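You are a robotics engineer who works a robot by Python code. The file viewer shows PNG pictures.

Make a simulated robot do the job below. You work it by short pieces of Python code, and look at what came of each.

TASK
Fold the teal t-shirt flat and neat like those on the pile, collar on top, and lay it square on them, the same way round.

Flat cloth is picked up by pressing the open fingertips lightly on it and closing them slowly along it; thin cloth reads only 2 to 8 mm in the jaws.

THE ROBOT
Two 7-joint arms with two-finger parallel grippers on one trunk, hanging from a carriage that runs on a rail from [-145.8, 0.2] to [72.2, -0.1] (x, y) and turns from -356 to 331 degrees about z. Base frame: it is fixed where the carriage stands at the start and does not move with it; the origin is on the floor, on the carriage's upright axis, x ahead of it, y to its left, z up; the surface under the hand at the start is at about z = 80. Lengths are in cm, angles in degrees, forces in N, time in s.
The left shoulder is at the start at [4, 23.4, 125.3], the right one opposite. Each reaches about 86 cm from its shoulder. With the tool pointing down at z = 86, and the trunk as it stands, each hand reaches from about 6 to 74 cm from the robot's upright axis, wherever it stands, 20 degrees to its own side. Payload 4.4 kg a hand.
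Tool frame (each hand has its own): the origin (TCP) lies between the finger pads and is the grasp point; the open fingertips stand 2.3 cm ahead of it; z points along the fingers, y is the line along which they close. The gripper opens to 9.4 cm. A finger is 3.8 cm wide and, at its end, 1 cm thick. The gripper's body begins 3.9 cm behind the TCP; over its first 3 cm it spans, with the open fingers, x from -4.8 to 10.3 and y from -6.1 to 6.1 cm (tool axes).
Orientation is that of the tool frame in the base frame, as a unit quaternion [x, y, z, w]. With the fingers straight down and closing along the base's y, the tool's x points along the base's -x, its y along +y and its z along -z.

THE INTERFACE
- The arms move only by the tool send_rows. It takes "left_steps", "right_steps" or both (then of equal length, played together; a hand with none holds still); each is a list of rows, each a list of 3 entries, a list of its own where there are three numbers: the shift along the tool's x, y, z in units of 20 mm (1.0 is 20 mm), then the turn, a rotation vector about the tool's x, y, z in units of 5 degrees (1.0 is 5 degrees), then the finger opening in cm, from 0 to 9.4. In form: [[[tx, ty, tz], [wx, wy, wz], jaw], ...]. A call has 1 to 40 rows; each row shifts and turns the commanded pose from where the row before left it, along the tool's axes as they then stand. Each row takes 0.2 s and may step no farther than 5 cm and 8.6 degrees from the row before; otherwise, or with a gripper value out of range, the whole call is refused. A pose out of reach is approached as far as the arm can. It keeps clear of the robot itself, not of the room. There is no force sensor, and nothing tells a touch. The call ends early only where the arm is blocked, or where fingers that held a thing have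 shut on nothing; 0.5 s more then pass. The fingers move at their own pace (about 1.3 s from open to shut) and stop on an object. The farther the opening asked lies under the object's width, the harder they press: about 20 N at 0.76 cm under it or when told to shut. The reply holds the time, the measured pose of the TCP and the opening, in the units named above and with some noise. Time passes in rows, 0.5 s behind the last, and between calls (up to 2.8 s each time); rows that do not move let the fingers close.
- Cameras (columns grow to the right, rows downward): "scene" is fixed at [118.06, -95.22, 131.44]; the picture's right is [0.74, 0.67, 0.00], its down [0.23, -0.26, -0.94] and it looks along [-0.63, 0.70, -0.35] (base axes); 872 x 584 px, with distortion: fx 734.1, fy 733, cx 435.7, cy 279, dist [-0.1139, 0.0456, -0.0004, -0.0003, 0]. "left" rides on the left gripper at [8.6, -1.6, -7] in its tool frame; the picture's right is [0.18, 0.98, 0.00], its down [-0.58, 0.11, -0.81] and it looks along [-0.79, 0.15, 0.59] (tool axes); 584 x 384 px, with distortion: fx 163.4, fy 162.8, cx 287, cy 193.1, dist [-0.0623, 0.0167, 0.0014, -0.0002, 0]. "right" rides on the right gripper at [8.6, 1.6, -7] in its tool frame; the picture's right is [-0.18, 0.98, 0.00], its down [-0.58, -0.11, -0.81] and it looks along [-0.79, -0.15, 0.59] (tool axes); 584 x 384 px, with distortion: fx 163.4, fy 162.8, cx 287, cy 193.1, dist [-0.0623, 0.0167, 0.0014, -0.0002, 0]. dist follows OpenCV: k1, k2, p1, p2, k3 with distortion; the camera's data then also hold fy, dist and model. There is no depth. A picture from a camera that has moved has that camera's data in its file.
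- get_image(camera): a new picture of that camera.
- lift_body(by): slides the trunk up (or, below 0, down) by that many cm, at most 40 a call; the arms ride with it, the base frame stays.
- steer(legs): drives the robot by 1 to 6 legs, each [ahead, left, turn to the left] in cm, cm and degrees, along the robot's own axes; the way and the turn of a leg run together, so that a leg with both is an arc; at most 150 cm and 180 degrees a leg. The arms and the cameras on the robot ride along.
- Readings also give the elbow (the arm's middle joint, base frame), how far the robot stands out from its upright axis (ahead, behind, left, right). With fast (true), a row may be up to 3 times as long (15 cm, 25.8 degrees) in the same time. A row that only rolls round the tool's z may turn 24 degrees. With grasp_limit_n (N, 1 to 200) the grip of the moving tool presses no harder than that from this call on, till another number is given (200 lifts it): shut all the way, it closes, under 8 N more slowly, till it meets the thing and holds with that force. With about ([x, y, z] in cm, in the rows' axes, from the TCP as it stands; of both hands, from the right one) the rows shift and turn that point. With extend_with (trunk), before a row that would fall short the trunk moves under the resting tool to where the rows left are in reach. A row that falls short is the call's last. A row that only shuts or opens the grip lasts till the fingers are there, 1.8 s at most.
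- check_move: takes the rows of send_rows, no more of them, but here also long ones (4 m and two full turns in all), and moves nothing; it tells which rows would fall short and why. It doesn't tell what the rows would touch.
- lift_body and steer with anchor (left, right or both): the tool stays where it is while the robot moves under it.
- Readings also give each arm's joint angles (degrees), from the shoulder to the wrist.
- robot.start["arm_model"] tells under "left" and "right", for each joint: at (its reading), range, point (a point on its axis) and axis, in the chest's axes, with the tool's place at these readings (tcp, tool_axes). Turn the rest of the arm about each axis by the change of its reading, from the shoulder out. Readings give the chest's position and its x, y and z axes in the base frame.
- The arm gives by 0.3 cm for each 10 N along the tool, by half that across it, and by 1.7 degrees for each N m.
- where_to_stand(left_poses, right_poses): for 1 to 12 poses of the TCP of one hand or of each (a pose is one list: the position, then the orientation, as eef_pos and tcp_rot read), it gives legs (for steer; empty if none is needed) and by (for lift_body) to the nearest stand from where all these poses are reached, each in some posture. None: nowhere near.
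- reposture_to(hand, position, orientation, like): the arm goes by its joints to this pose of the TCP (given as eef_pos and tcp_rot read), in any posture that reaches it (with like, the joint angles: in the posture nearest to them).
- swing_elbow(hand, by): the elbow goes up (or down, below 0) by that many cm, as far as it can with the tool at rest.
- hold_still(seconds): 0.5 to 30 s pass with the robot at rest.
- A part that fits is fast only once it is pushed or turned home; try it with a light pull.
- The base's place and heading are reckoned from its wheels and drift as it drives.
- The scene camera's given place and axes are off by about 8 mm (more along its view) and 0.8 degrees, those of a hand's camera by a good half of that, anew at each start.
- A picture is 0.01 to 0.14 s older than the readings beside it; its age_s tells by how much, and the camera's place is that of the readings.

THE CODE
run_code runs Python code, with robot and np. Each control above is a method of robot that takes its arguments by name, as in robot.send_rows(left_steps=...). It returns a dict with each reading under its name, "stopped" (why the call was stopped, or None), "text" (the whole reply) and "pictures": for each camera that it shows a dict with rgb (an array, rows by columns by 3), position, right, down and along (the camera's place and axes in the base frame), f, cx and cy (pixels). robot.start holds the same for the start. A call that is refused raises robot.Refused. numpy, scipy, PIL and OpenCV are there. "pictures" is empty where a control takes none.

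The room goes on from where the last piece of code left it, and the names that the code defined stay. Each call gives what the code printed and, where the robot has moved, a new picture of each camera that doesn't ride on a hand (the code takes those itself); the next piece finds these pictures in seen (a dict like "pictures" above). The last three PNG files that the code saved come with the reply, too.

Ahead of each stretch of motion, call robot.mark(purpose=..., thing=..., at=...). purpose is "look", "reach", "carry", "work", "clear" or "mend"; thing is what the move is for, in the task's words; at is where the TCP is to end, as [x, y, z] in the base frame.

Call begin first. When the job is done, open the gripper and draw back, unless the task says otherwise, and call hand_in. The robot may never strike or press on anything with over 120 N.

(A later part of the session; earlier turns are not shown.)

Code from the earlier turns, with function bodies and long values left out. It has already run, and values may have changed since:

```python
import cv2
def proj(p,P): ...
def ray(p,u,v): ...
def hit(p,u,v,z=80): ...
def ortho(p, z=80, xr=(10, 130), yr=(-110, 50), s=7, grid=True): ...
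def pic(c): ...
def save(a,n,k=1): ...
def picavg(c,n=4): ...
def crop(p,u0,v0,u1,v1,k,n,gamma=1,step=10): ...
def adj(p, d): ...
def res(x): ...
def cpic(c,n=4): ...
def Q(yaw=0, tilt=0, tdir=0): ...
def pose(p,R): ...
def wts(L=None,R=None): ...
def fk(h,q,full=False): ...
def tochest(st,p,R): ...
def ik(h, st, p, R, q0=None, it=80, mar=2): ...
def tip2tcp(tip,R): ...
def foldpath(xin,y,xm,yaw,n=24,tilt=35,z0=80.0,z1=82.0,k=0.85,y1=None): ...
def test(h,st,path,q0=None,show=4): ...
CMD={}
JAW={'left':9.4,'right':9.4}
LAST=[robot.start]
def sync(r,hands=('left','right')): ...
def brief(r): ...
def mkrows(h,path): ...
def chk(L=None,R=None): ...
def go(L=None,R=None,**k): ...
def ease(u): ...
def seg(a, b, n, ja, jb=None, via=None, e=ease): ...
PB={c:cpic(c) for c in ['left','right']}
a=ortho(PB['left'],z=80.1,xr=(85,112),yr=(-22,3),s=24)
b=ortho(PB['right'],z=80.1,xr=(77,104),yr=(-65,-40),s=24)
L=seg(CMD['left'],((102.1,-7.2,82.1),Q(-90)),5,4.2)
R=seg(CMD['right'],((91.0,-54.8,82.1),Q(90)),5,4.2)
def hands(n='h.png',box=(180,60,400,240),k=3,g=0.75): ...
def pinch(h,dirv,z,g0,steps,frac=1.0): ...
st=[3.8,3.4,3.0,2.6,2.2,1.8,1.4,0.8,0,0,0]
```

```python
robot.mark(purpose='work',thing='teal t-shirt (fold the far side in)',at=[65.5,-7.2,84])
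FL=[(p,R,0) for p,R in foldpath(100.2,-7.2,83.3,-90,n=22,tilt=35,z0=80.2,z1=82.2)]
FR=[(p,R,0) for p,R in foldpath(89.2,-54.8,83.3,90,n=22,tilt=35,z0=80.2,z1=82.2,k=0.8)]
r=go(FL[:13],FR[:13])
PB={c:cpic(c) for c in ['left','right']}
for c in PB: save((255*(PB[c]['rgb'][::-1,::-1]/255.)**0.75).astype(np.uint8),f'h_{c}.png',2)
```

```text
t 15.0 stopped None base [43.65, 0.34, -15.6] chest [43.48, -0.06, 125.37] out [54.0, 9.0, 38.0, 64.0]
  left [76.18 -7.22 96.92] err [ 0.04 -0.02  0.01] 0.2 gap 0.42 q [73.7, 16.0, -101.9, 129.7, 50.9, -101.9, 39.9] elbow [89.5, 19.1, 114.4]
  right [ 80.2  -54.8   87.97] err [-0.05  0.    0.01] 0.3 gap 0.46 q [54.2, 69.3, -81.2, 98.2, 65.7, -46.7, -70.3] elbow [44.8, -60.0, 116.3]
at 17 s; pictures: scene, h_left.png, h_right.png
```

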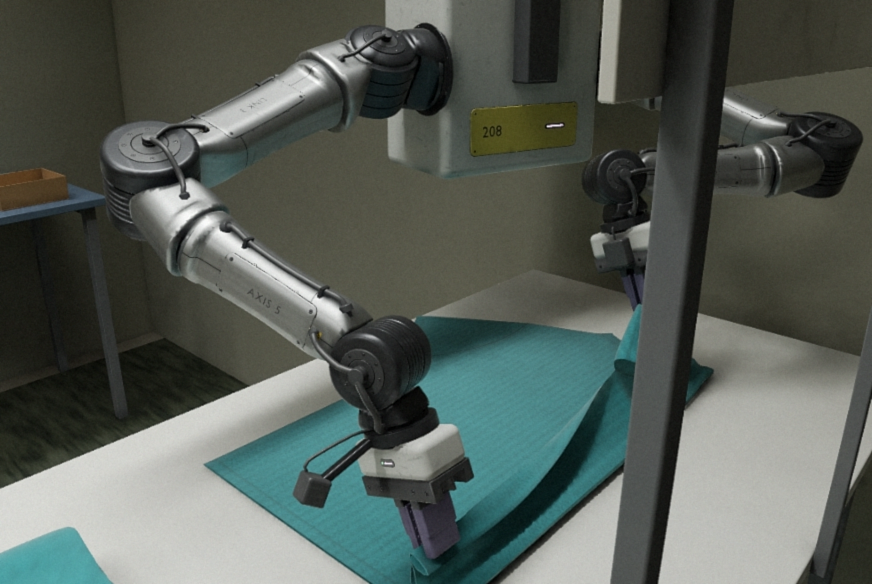

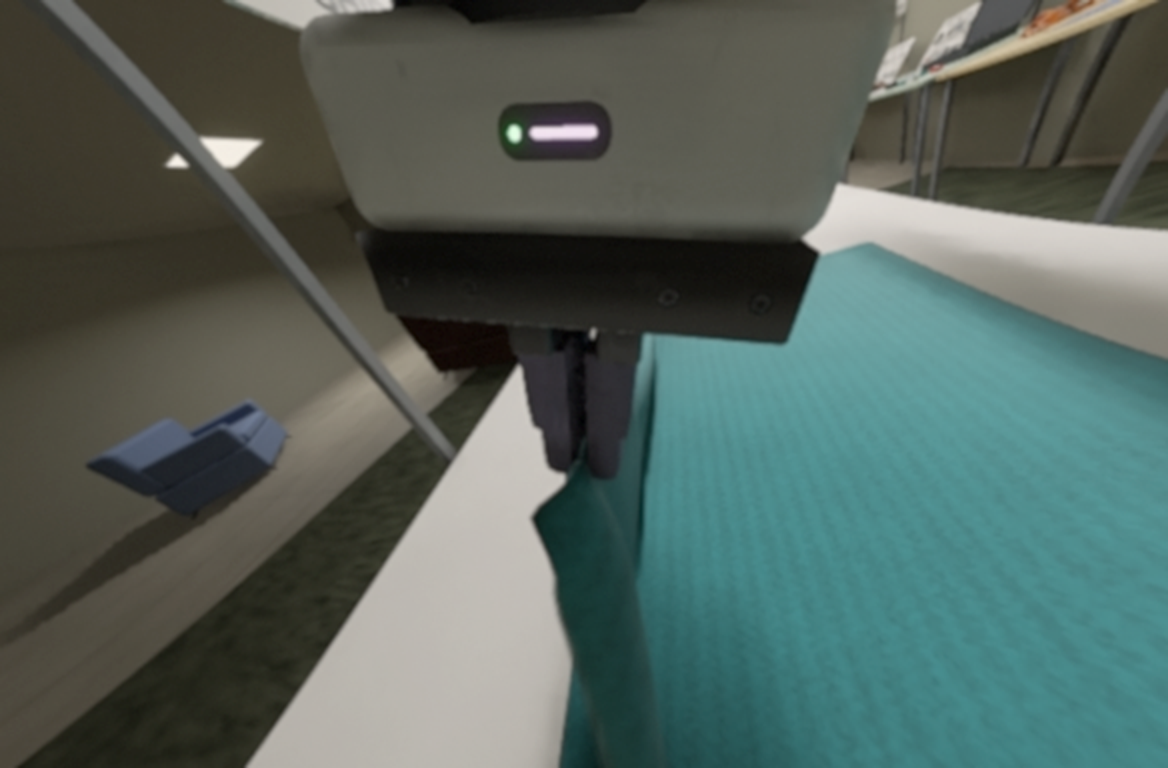

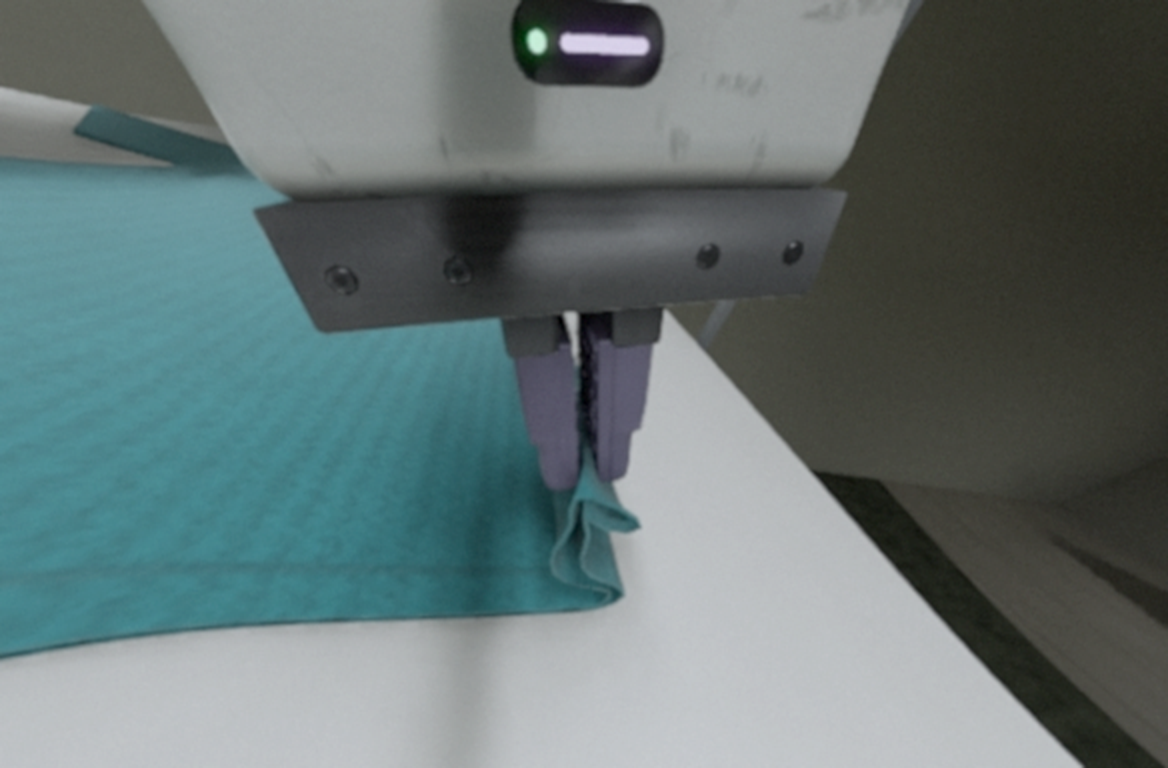

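```python
r=go(FL[13:],FR[13:])
def look(z=80.5,xr=(40,105),yr=(-70,20),s=10,hand=True):
    global PB
    PB={c:cpic(c) for c in ['left','right','scene']}
    save(ortho(PB['scene'],z=z,xr=xr,yr=yr,s=s),'o_scene.png')
    if hand:
        save(np.hstack([ortho(PB[c],z=z,xr=xr,yr=yr,s=s) for c in ['left','right']]),'o_hands.png')
        save(np.hstack([(255*(PB[c]['rgb'][::-1,::-1]/255.)**0.75).astype(np.uint8) for c in ['left','right']]),'hands.png',1.6)
look()
```

```text
t 19.1 stopped None base [43.65, 0.34, -15.6] chest [43.49, -0.05, 125.25] out [49.0, 9.0, 30.0, 66.0]
  left [65.09 -7.25 84.08] err [ 0.01 -0.05 -0.  ] 0.2 gap 0.42 q [67.6, -8.0, -132.5, 121.2, 37.2, -105.0, 70.4] elbow [83.6, 5.31, 109.3]
  right [ 76.04 -54.74  84.1 ] err [-0.04  0.06  0.02] 0.3 gap 0.46 q [42.2, 74.4, -80.6, 102.1, 44.3, -25.8, -54.1] elbow [40.4, -60.1, 115.9]
at 20 s; pictures: scene, o_scene.png, o_hands.png, hands.png
```

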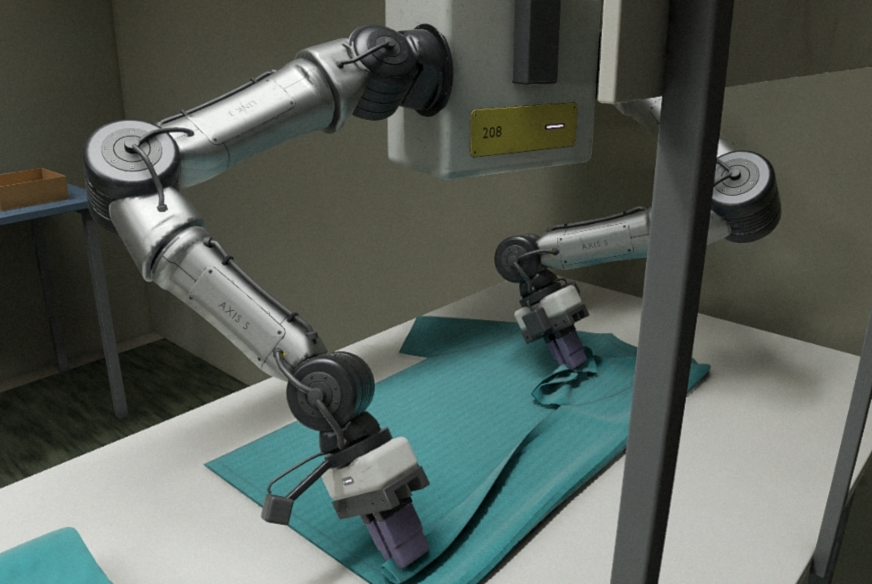

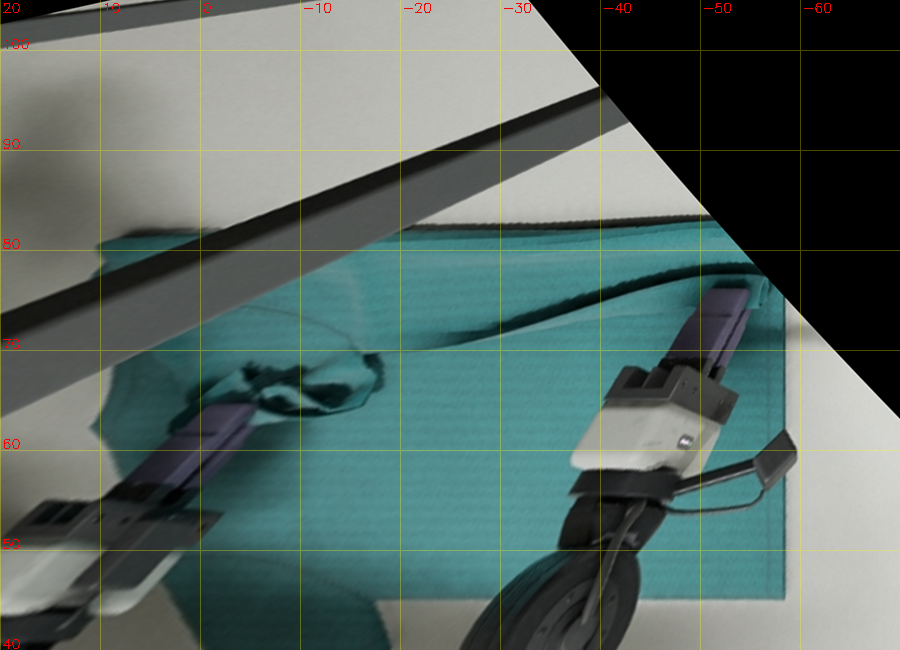

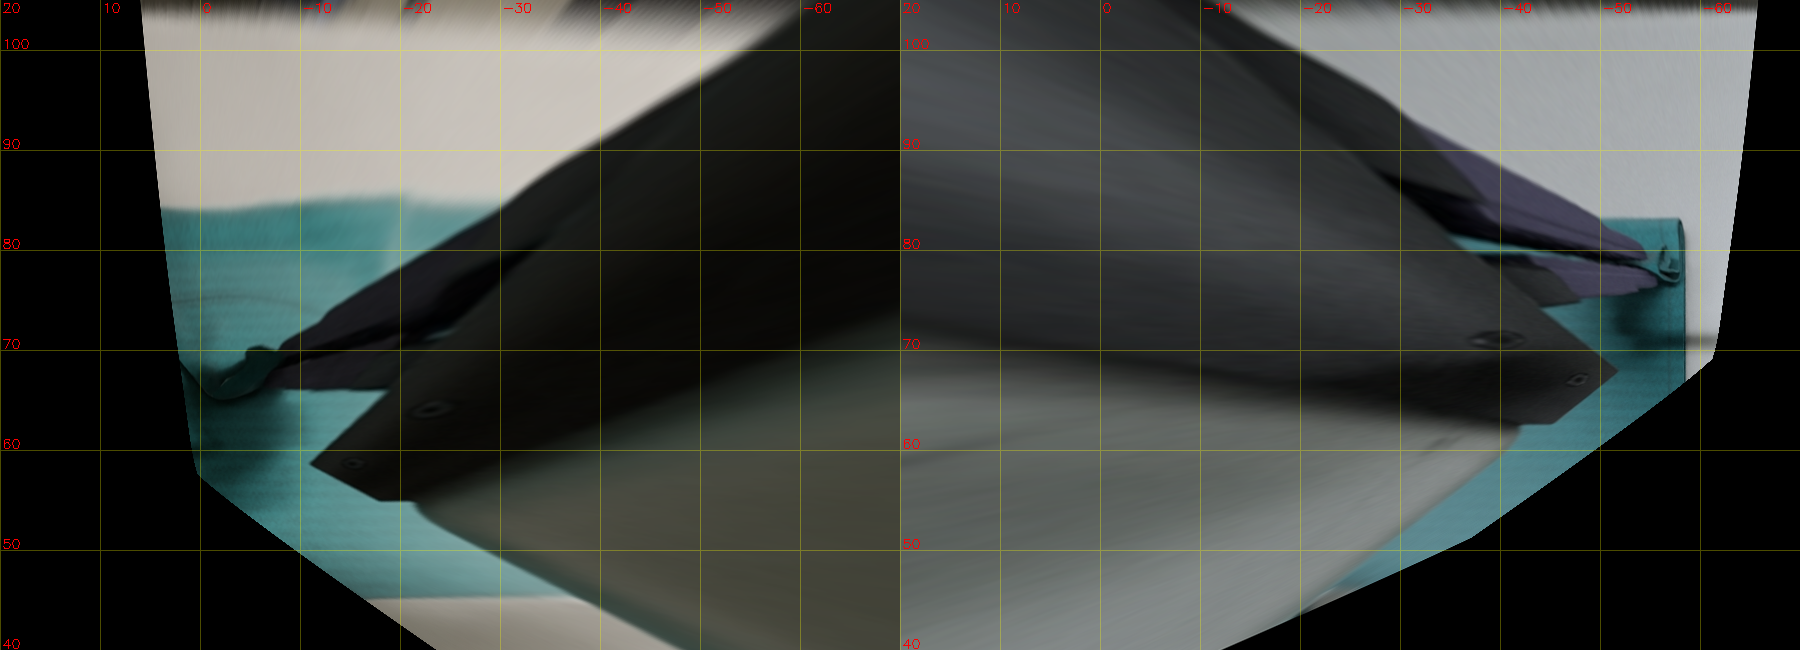

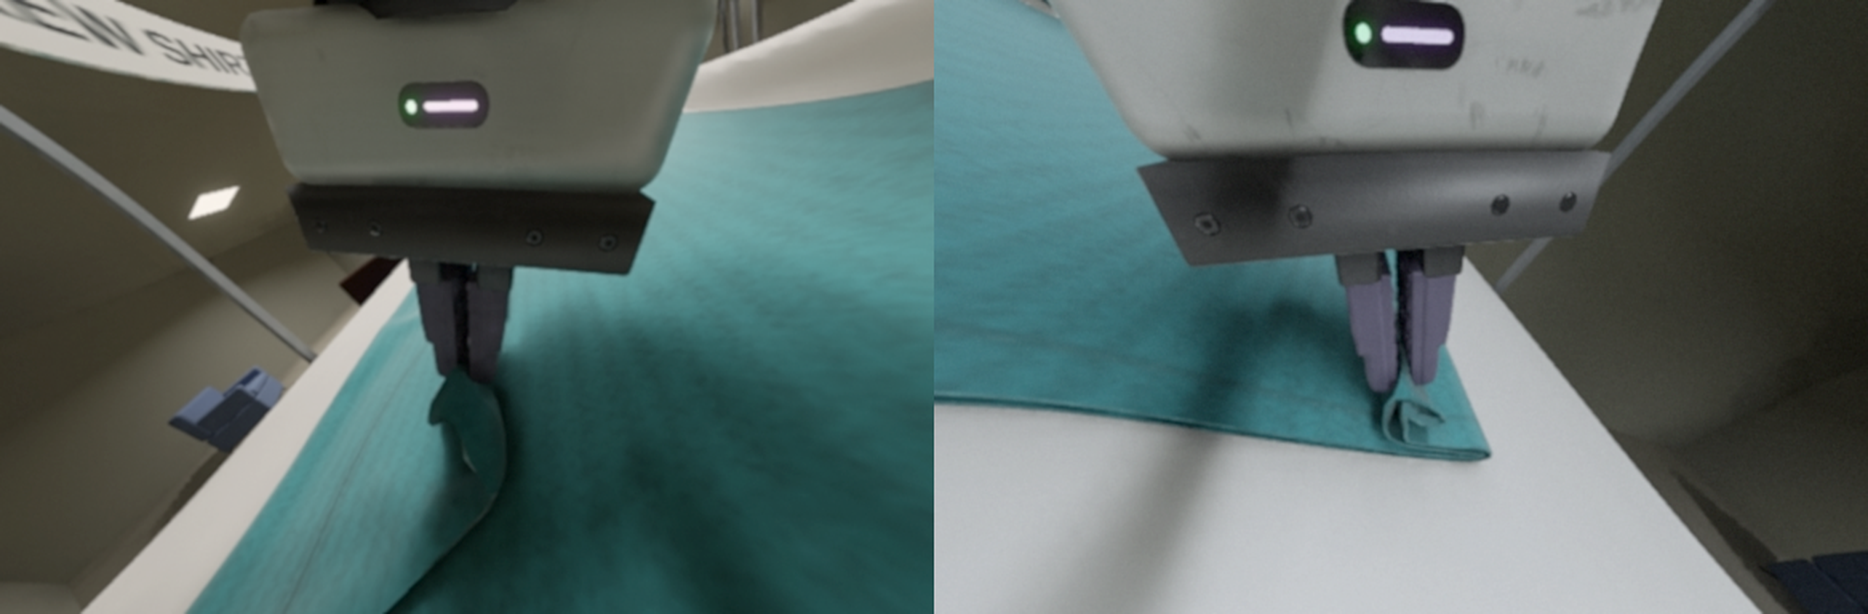

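```python
robot.mark(purpose='clear',thing='teal t-shirt (let go of the far side)',at=[60,-7.2,84.5])
def rel(h,d,n,g,R=None):
    p,R0=CMD[h]; return seg((p,R0),(p+np.array(d,float),R or R0),n,max(JAW[h],0.5),g,e=lambda u:u)
def release(h,dx,g=3.5):
    p,R0=CMD[h]; out=[]
    for f,j in [(0,1.6),(0.05,2.4),(0.2,3.0),(0.45,g),(0.75,g),(1,g)]:
        out.append((p+np.array(dx,float)*f,R0,j))
    return out
r=go(release('left',(-4.5,0,0.2)),release('right',(-4.0,0,0.1)))
look()
```

```text
t 26.1 stopped None base [43.65, 0.34, -15.6] chest [43.49, -0.04, 125.22] out [46.0, 9.0, 30.0, 66.0]
  left [60.59 -7.2  84.36] err [0.01 0.   0.08] 0.2 gap 3.46 q [63.3, -12.6, -133.0, 121.7, 38.6, -110.5, 74.6] elbow [80.9, 3.1, 107.1]
  right [ 72.05 -54.76  84.21] err [-0.03  0.04  0.03] 0.1 gap 3.5 q [37.7, 79.2, -79.8, 106.7, 37.9, -23.2, -48.2] elbow [37.6, -60.3, 117.6]
at 26 s; pictures: scene, o_scene.png, o_hands.png, hands.png
```

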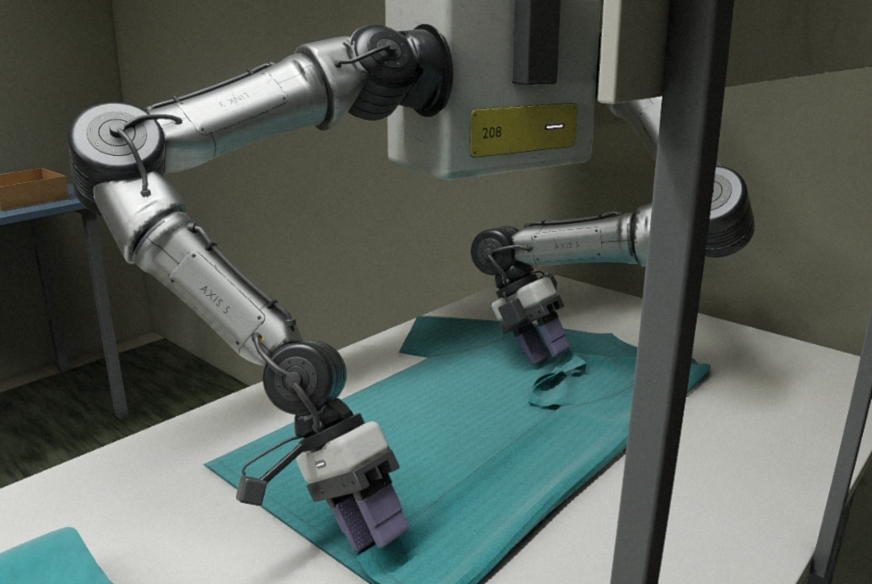

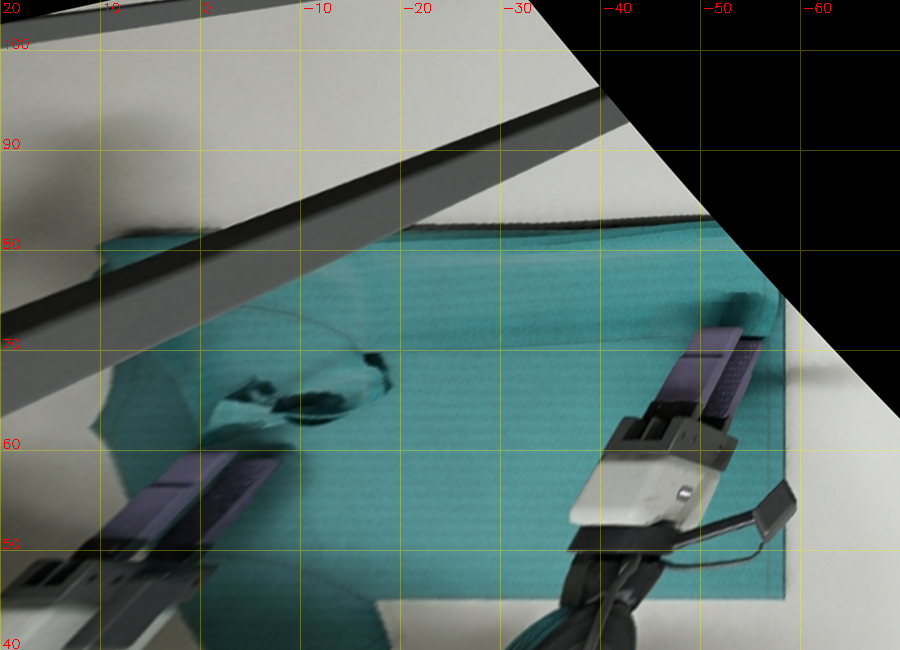

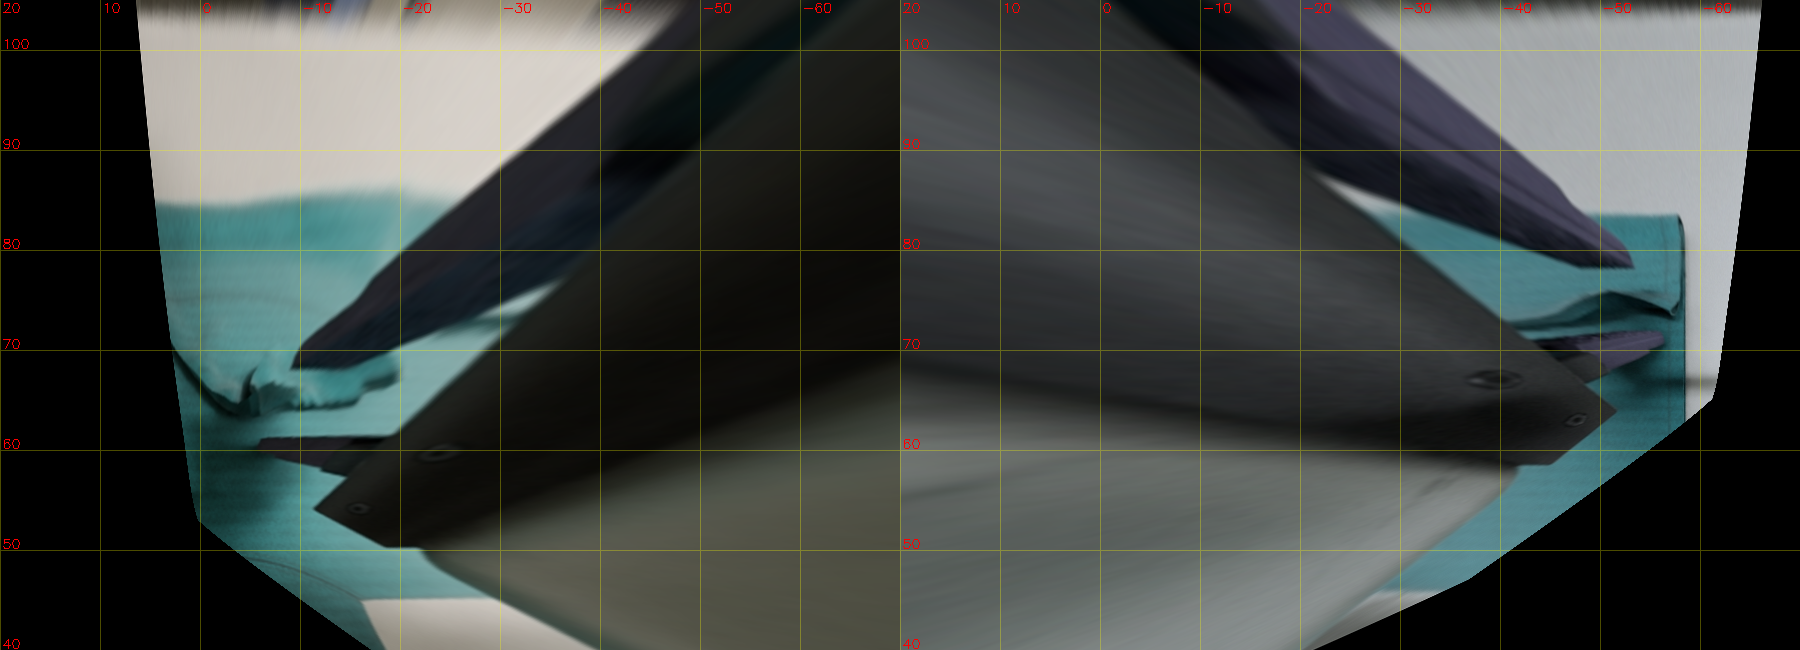

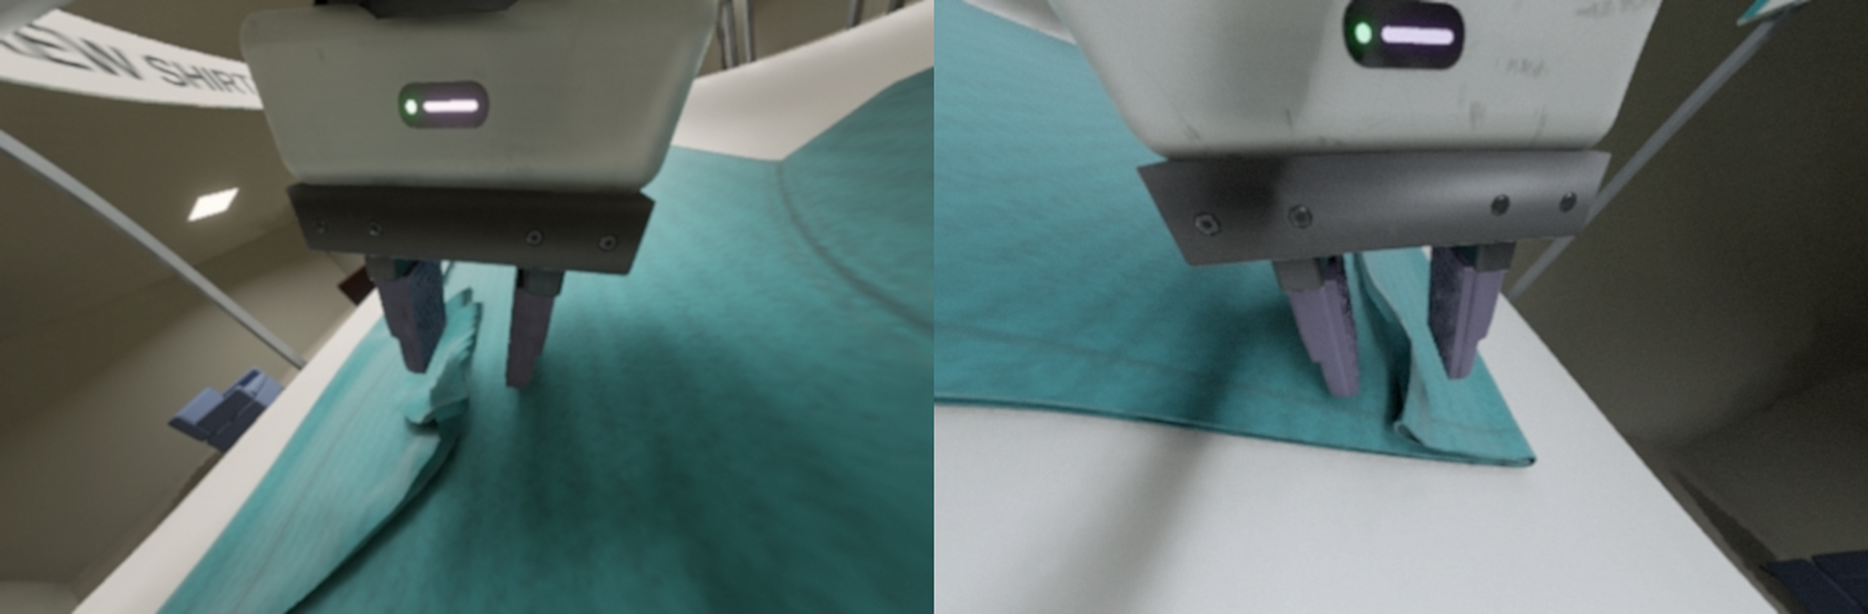

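```python
Sx=cpic('scene',8); crop(Sx,490,320,650,440,9,'a.png',0.8)
Lx=cpic('left',8); a=Lx['rgb'][40:230,240:440][::-1,::-1]; save((255*(a/255.)**0.7).astype(np.uint8),'b.png',5)
```

```text
at 26 s; pictures: a.png, b.png
```

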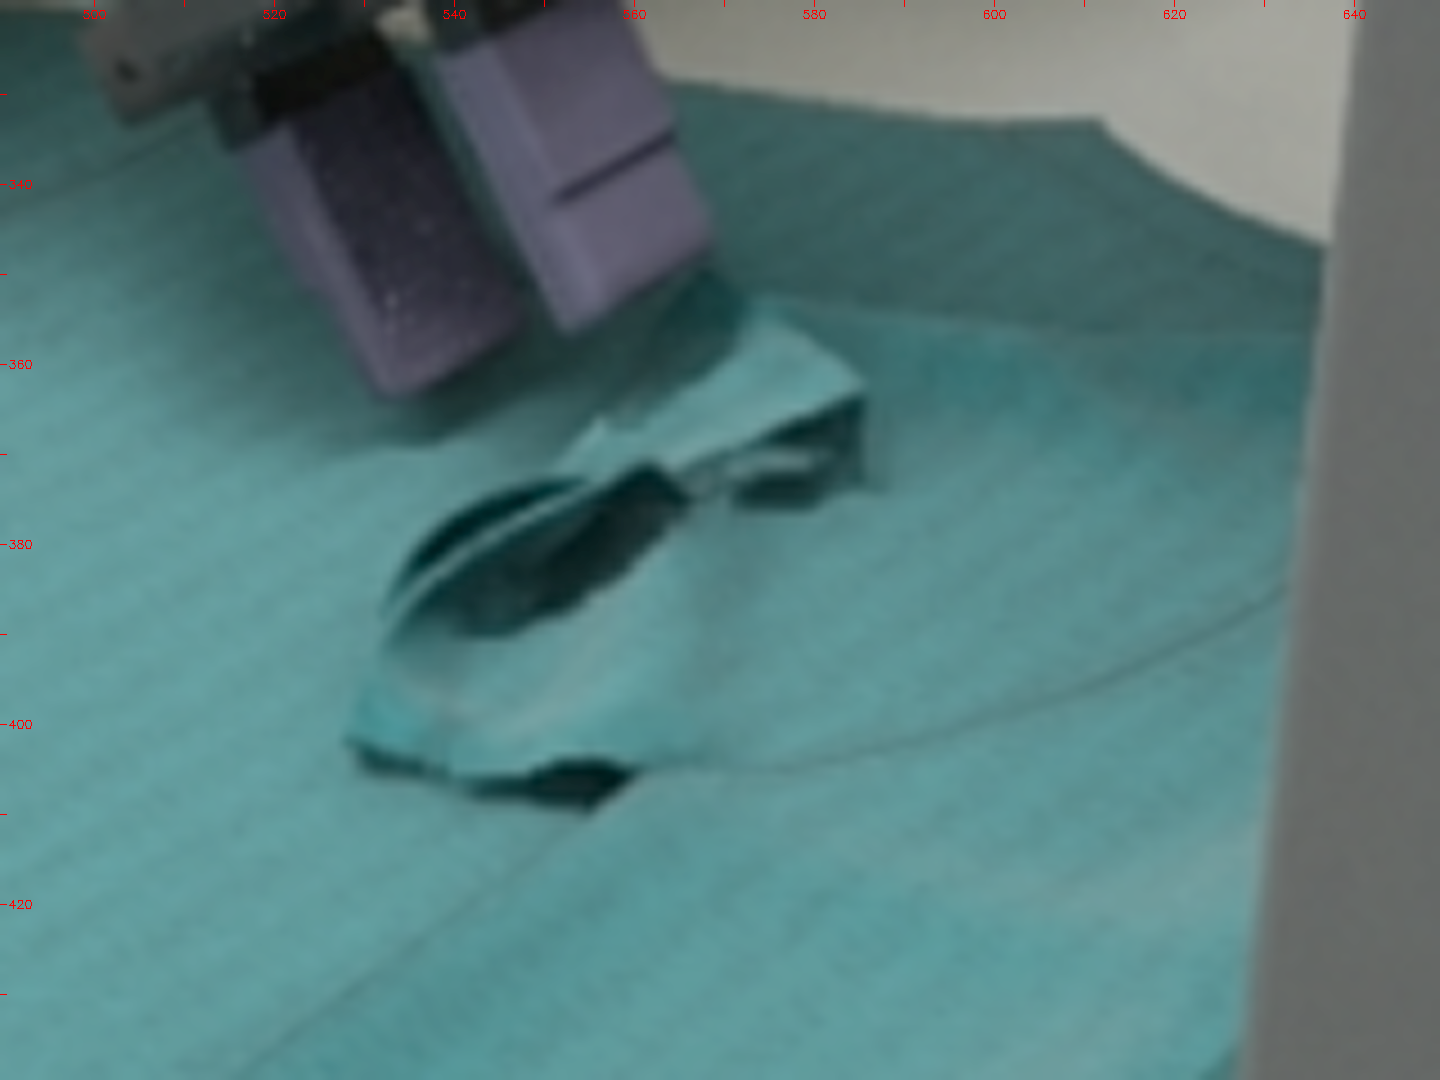

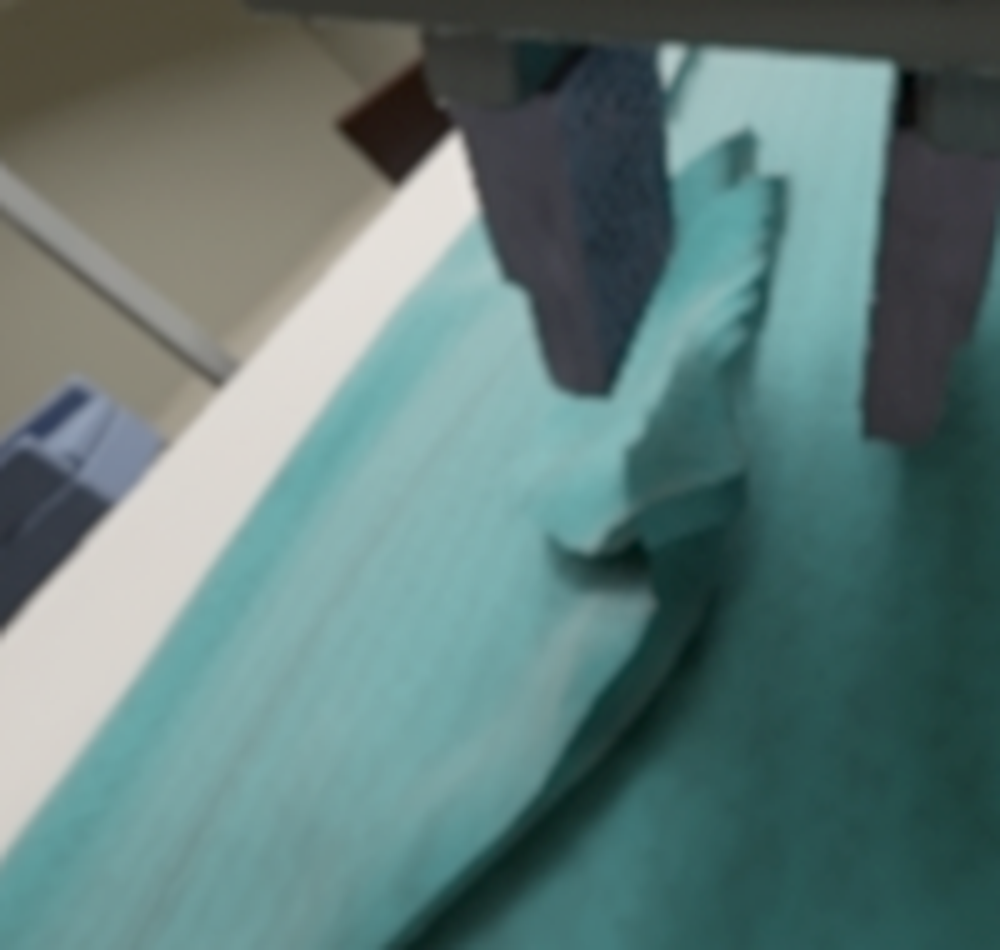

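```python
robot.mark(purpose='work',thing='teal t-shirt (smooth the far sleeve)',at=[57,-7.2,83.3])
a=((72.6,-6.3,83.3),Q(-90,5,0)); b=((56.5,-7.5,83.25),Q(-90,5,0))
L=seg(CMD['left'],a,8,3.5,via=[(63,-7,87.5),(72,-6.3,88)])+seg(a,b,10,3.5)
R=seg(CMD['right'],((70,-54.8,89),Q(90)),10,3.5,4.2,via=[(69,-54.8,85.5)]); R+=[R[-1]]*8
chk(L,R)
r=go(L,R); look()
Sx=cpic('scene',4); crop(Sx,470,310,650,440,7,'a.png',0.8)
```

```text
every row is in reach
t 30.2 stopped None base [43.65, 0.34, -15.6] chest [43.5, -0.05, 125.29] out [46.0, 9.0, 30.0, 66.0]
  left [56.46 -7.57 83.27] err [-0.04 -0.07  0.02] 0.3 gap 3.46 q [61.1, -3.4, -124.8, 123.5, 45.5, -87.1, 64.8] elbow [82.9, 8.3, 105.7]
  right [ 69.96 -54.79  89.01] err [-0.04  0.01  0.01] 0.3 gap 4.18 q [52.3, 76.6, -79.8, 106.8, 73.4, -67.1, -72.8] elbow [40.7, -60.7, 118.6]
at 30 s; pictures: scene, o_hands.png, hands.png, a.png
```

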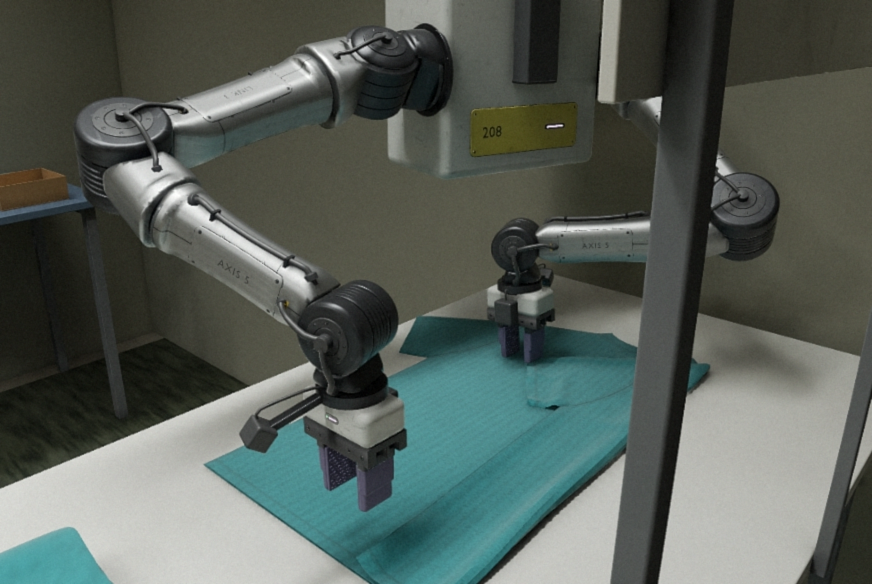

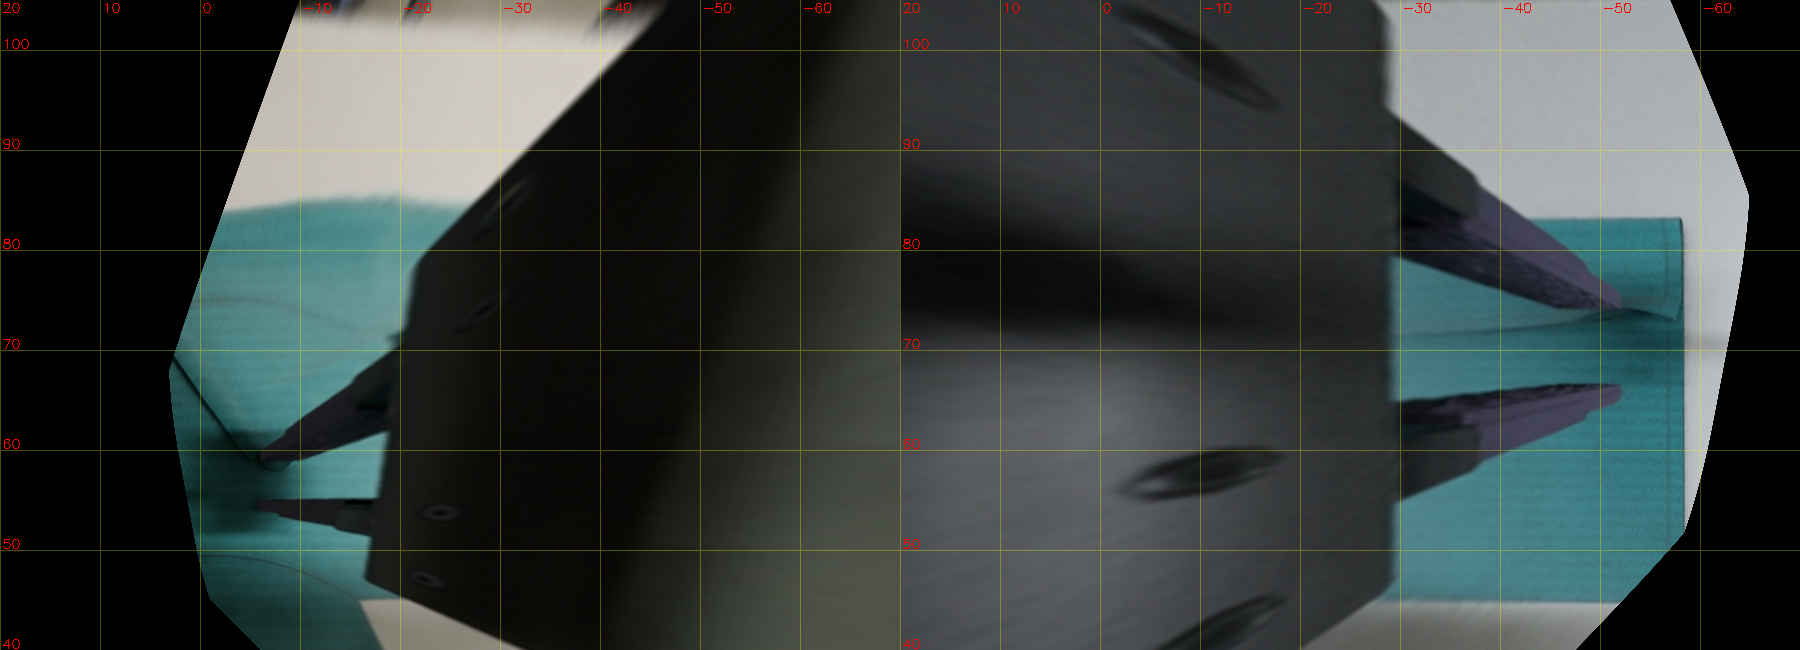

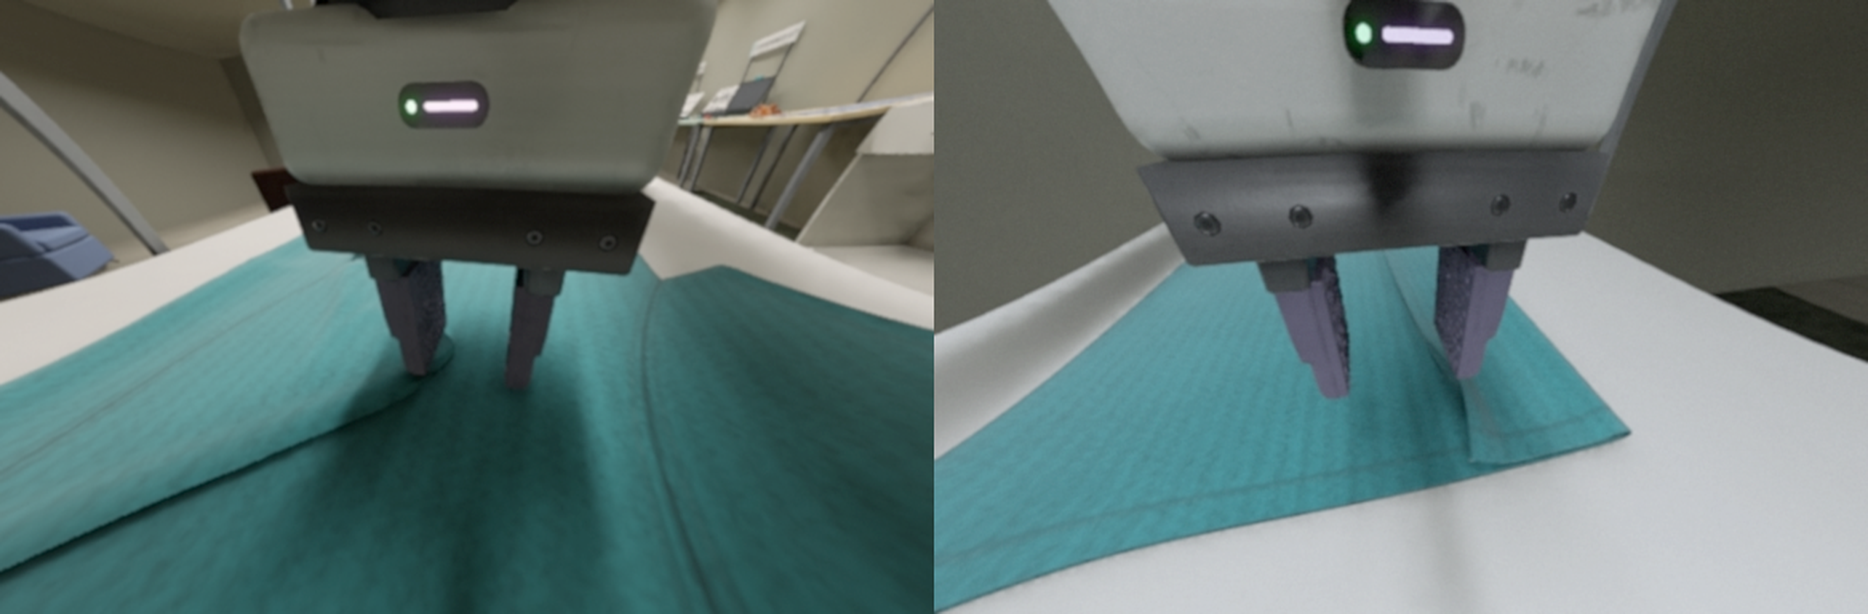

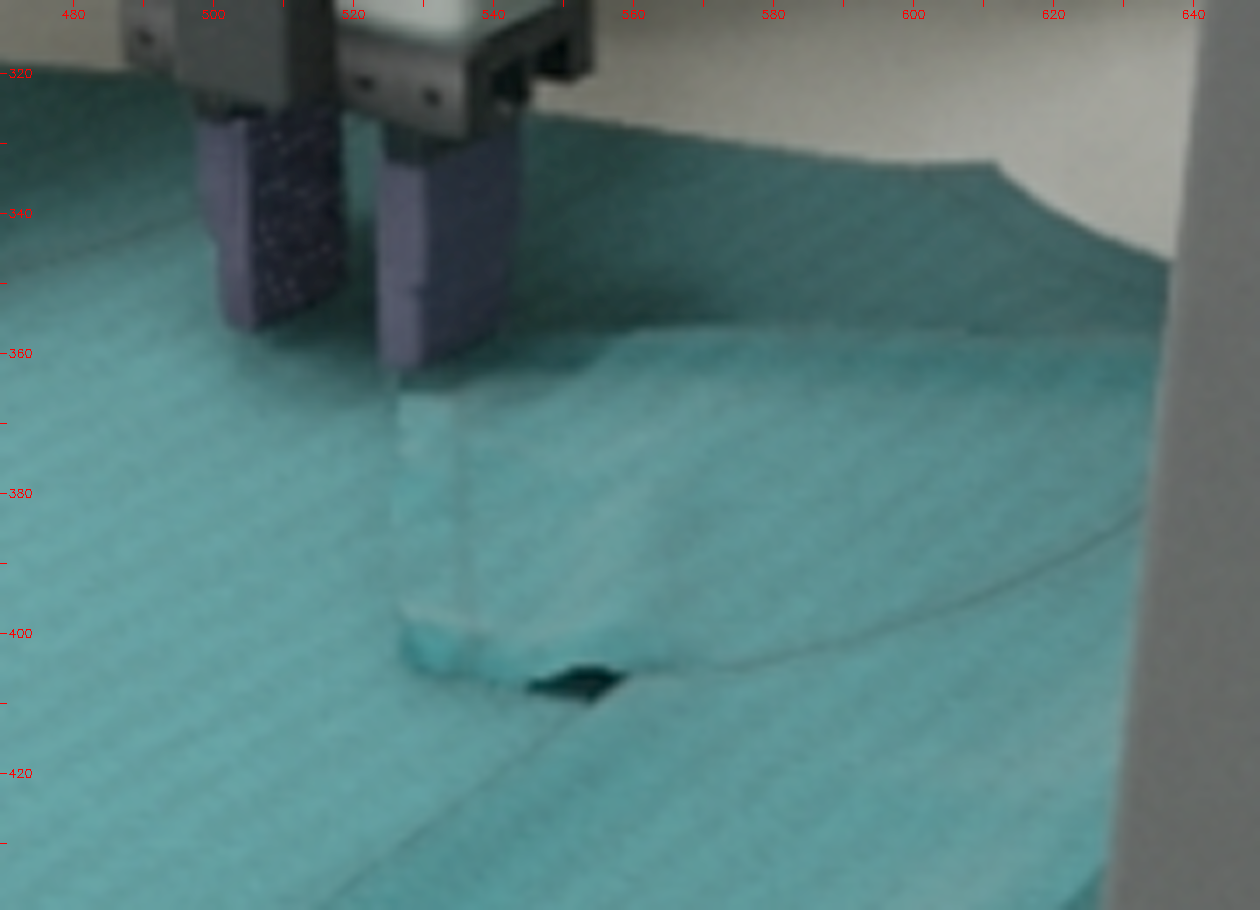

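```python
robot.mark(purpose='reach',thing='teal t-shirt (near sleeve and near hem corner)',at=[36,-7,82.3])
r=go(seg(CMD['left'],((56.8,-7.2,88),Q(-90)),5,3.5,4.2),None)
def drive(dx,turn=0):
    h=np.radians(LAST[0]['robot x, y, heading'][2]); legs=[]
    if dx: legs.append([dx*np.cos(h),-dx*np.sin(h),0])
    if turn: legs.append([0,0,turn])
    r=robot.steer(legs=legs); sync(r); brief(r); return r
r=drive(-21)
look(z=80.2,xr=(25,90),yr=(-70,20),s=10)
```

```text
t 31.6 stopped None base [43.65, 0.35, -15.6] chest [43.49, -0.05, 125.29] out [46.0, 9.0, 30.0, 66.0]
  left [56.78 -7.26 88.08] err [-0.02 -0.06  0.08] 0.3 gap 4.14 q [64.4, -0.8, -118.4, 129.7, 52.8, -87.4, 63.6] elbow [84.6, 9.4, 107.8]
  right [ 69.95 -54.79  89.01] err [-0.05  0.01  0.01] 0.3 gap 4.18 q [52.3, 76.7, -79.8, 106.8, 73.4, -67.1, -72.8] elbow [40.6, -60.7, 118.6]
t 33.5 stopped None base [22.91, 0.48, -15.4] chest [22.68, -0.0, 125.29] out [46.0, 9.0, 30.0, 66.0]
  left [35.97 -7.15 88.01] err [0. 0. 0.] 0.0 gap 4.14 q [64.4, -0.7, -118.4, 129.7, 52.7, -87.2, 63.5] elbow [63.9, 9.6, 107.8]
  right [ 49.23 -54.64  89.03] err [0. 0. 0.] 0.0 gap 4.18 q [52.3, 76.6, -79.8, 106.8, 73.4, -67.3, -72.7] elbow [20.0, -60.6, 118.6]
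at 34 s; pictures: scene, o_scene.png, o_hands.png, hands.png
```

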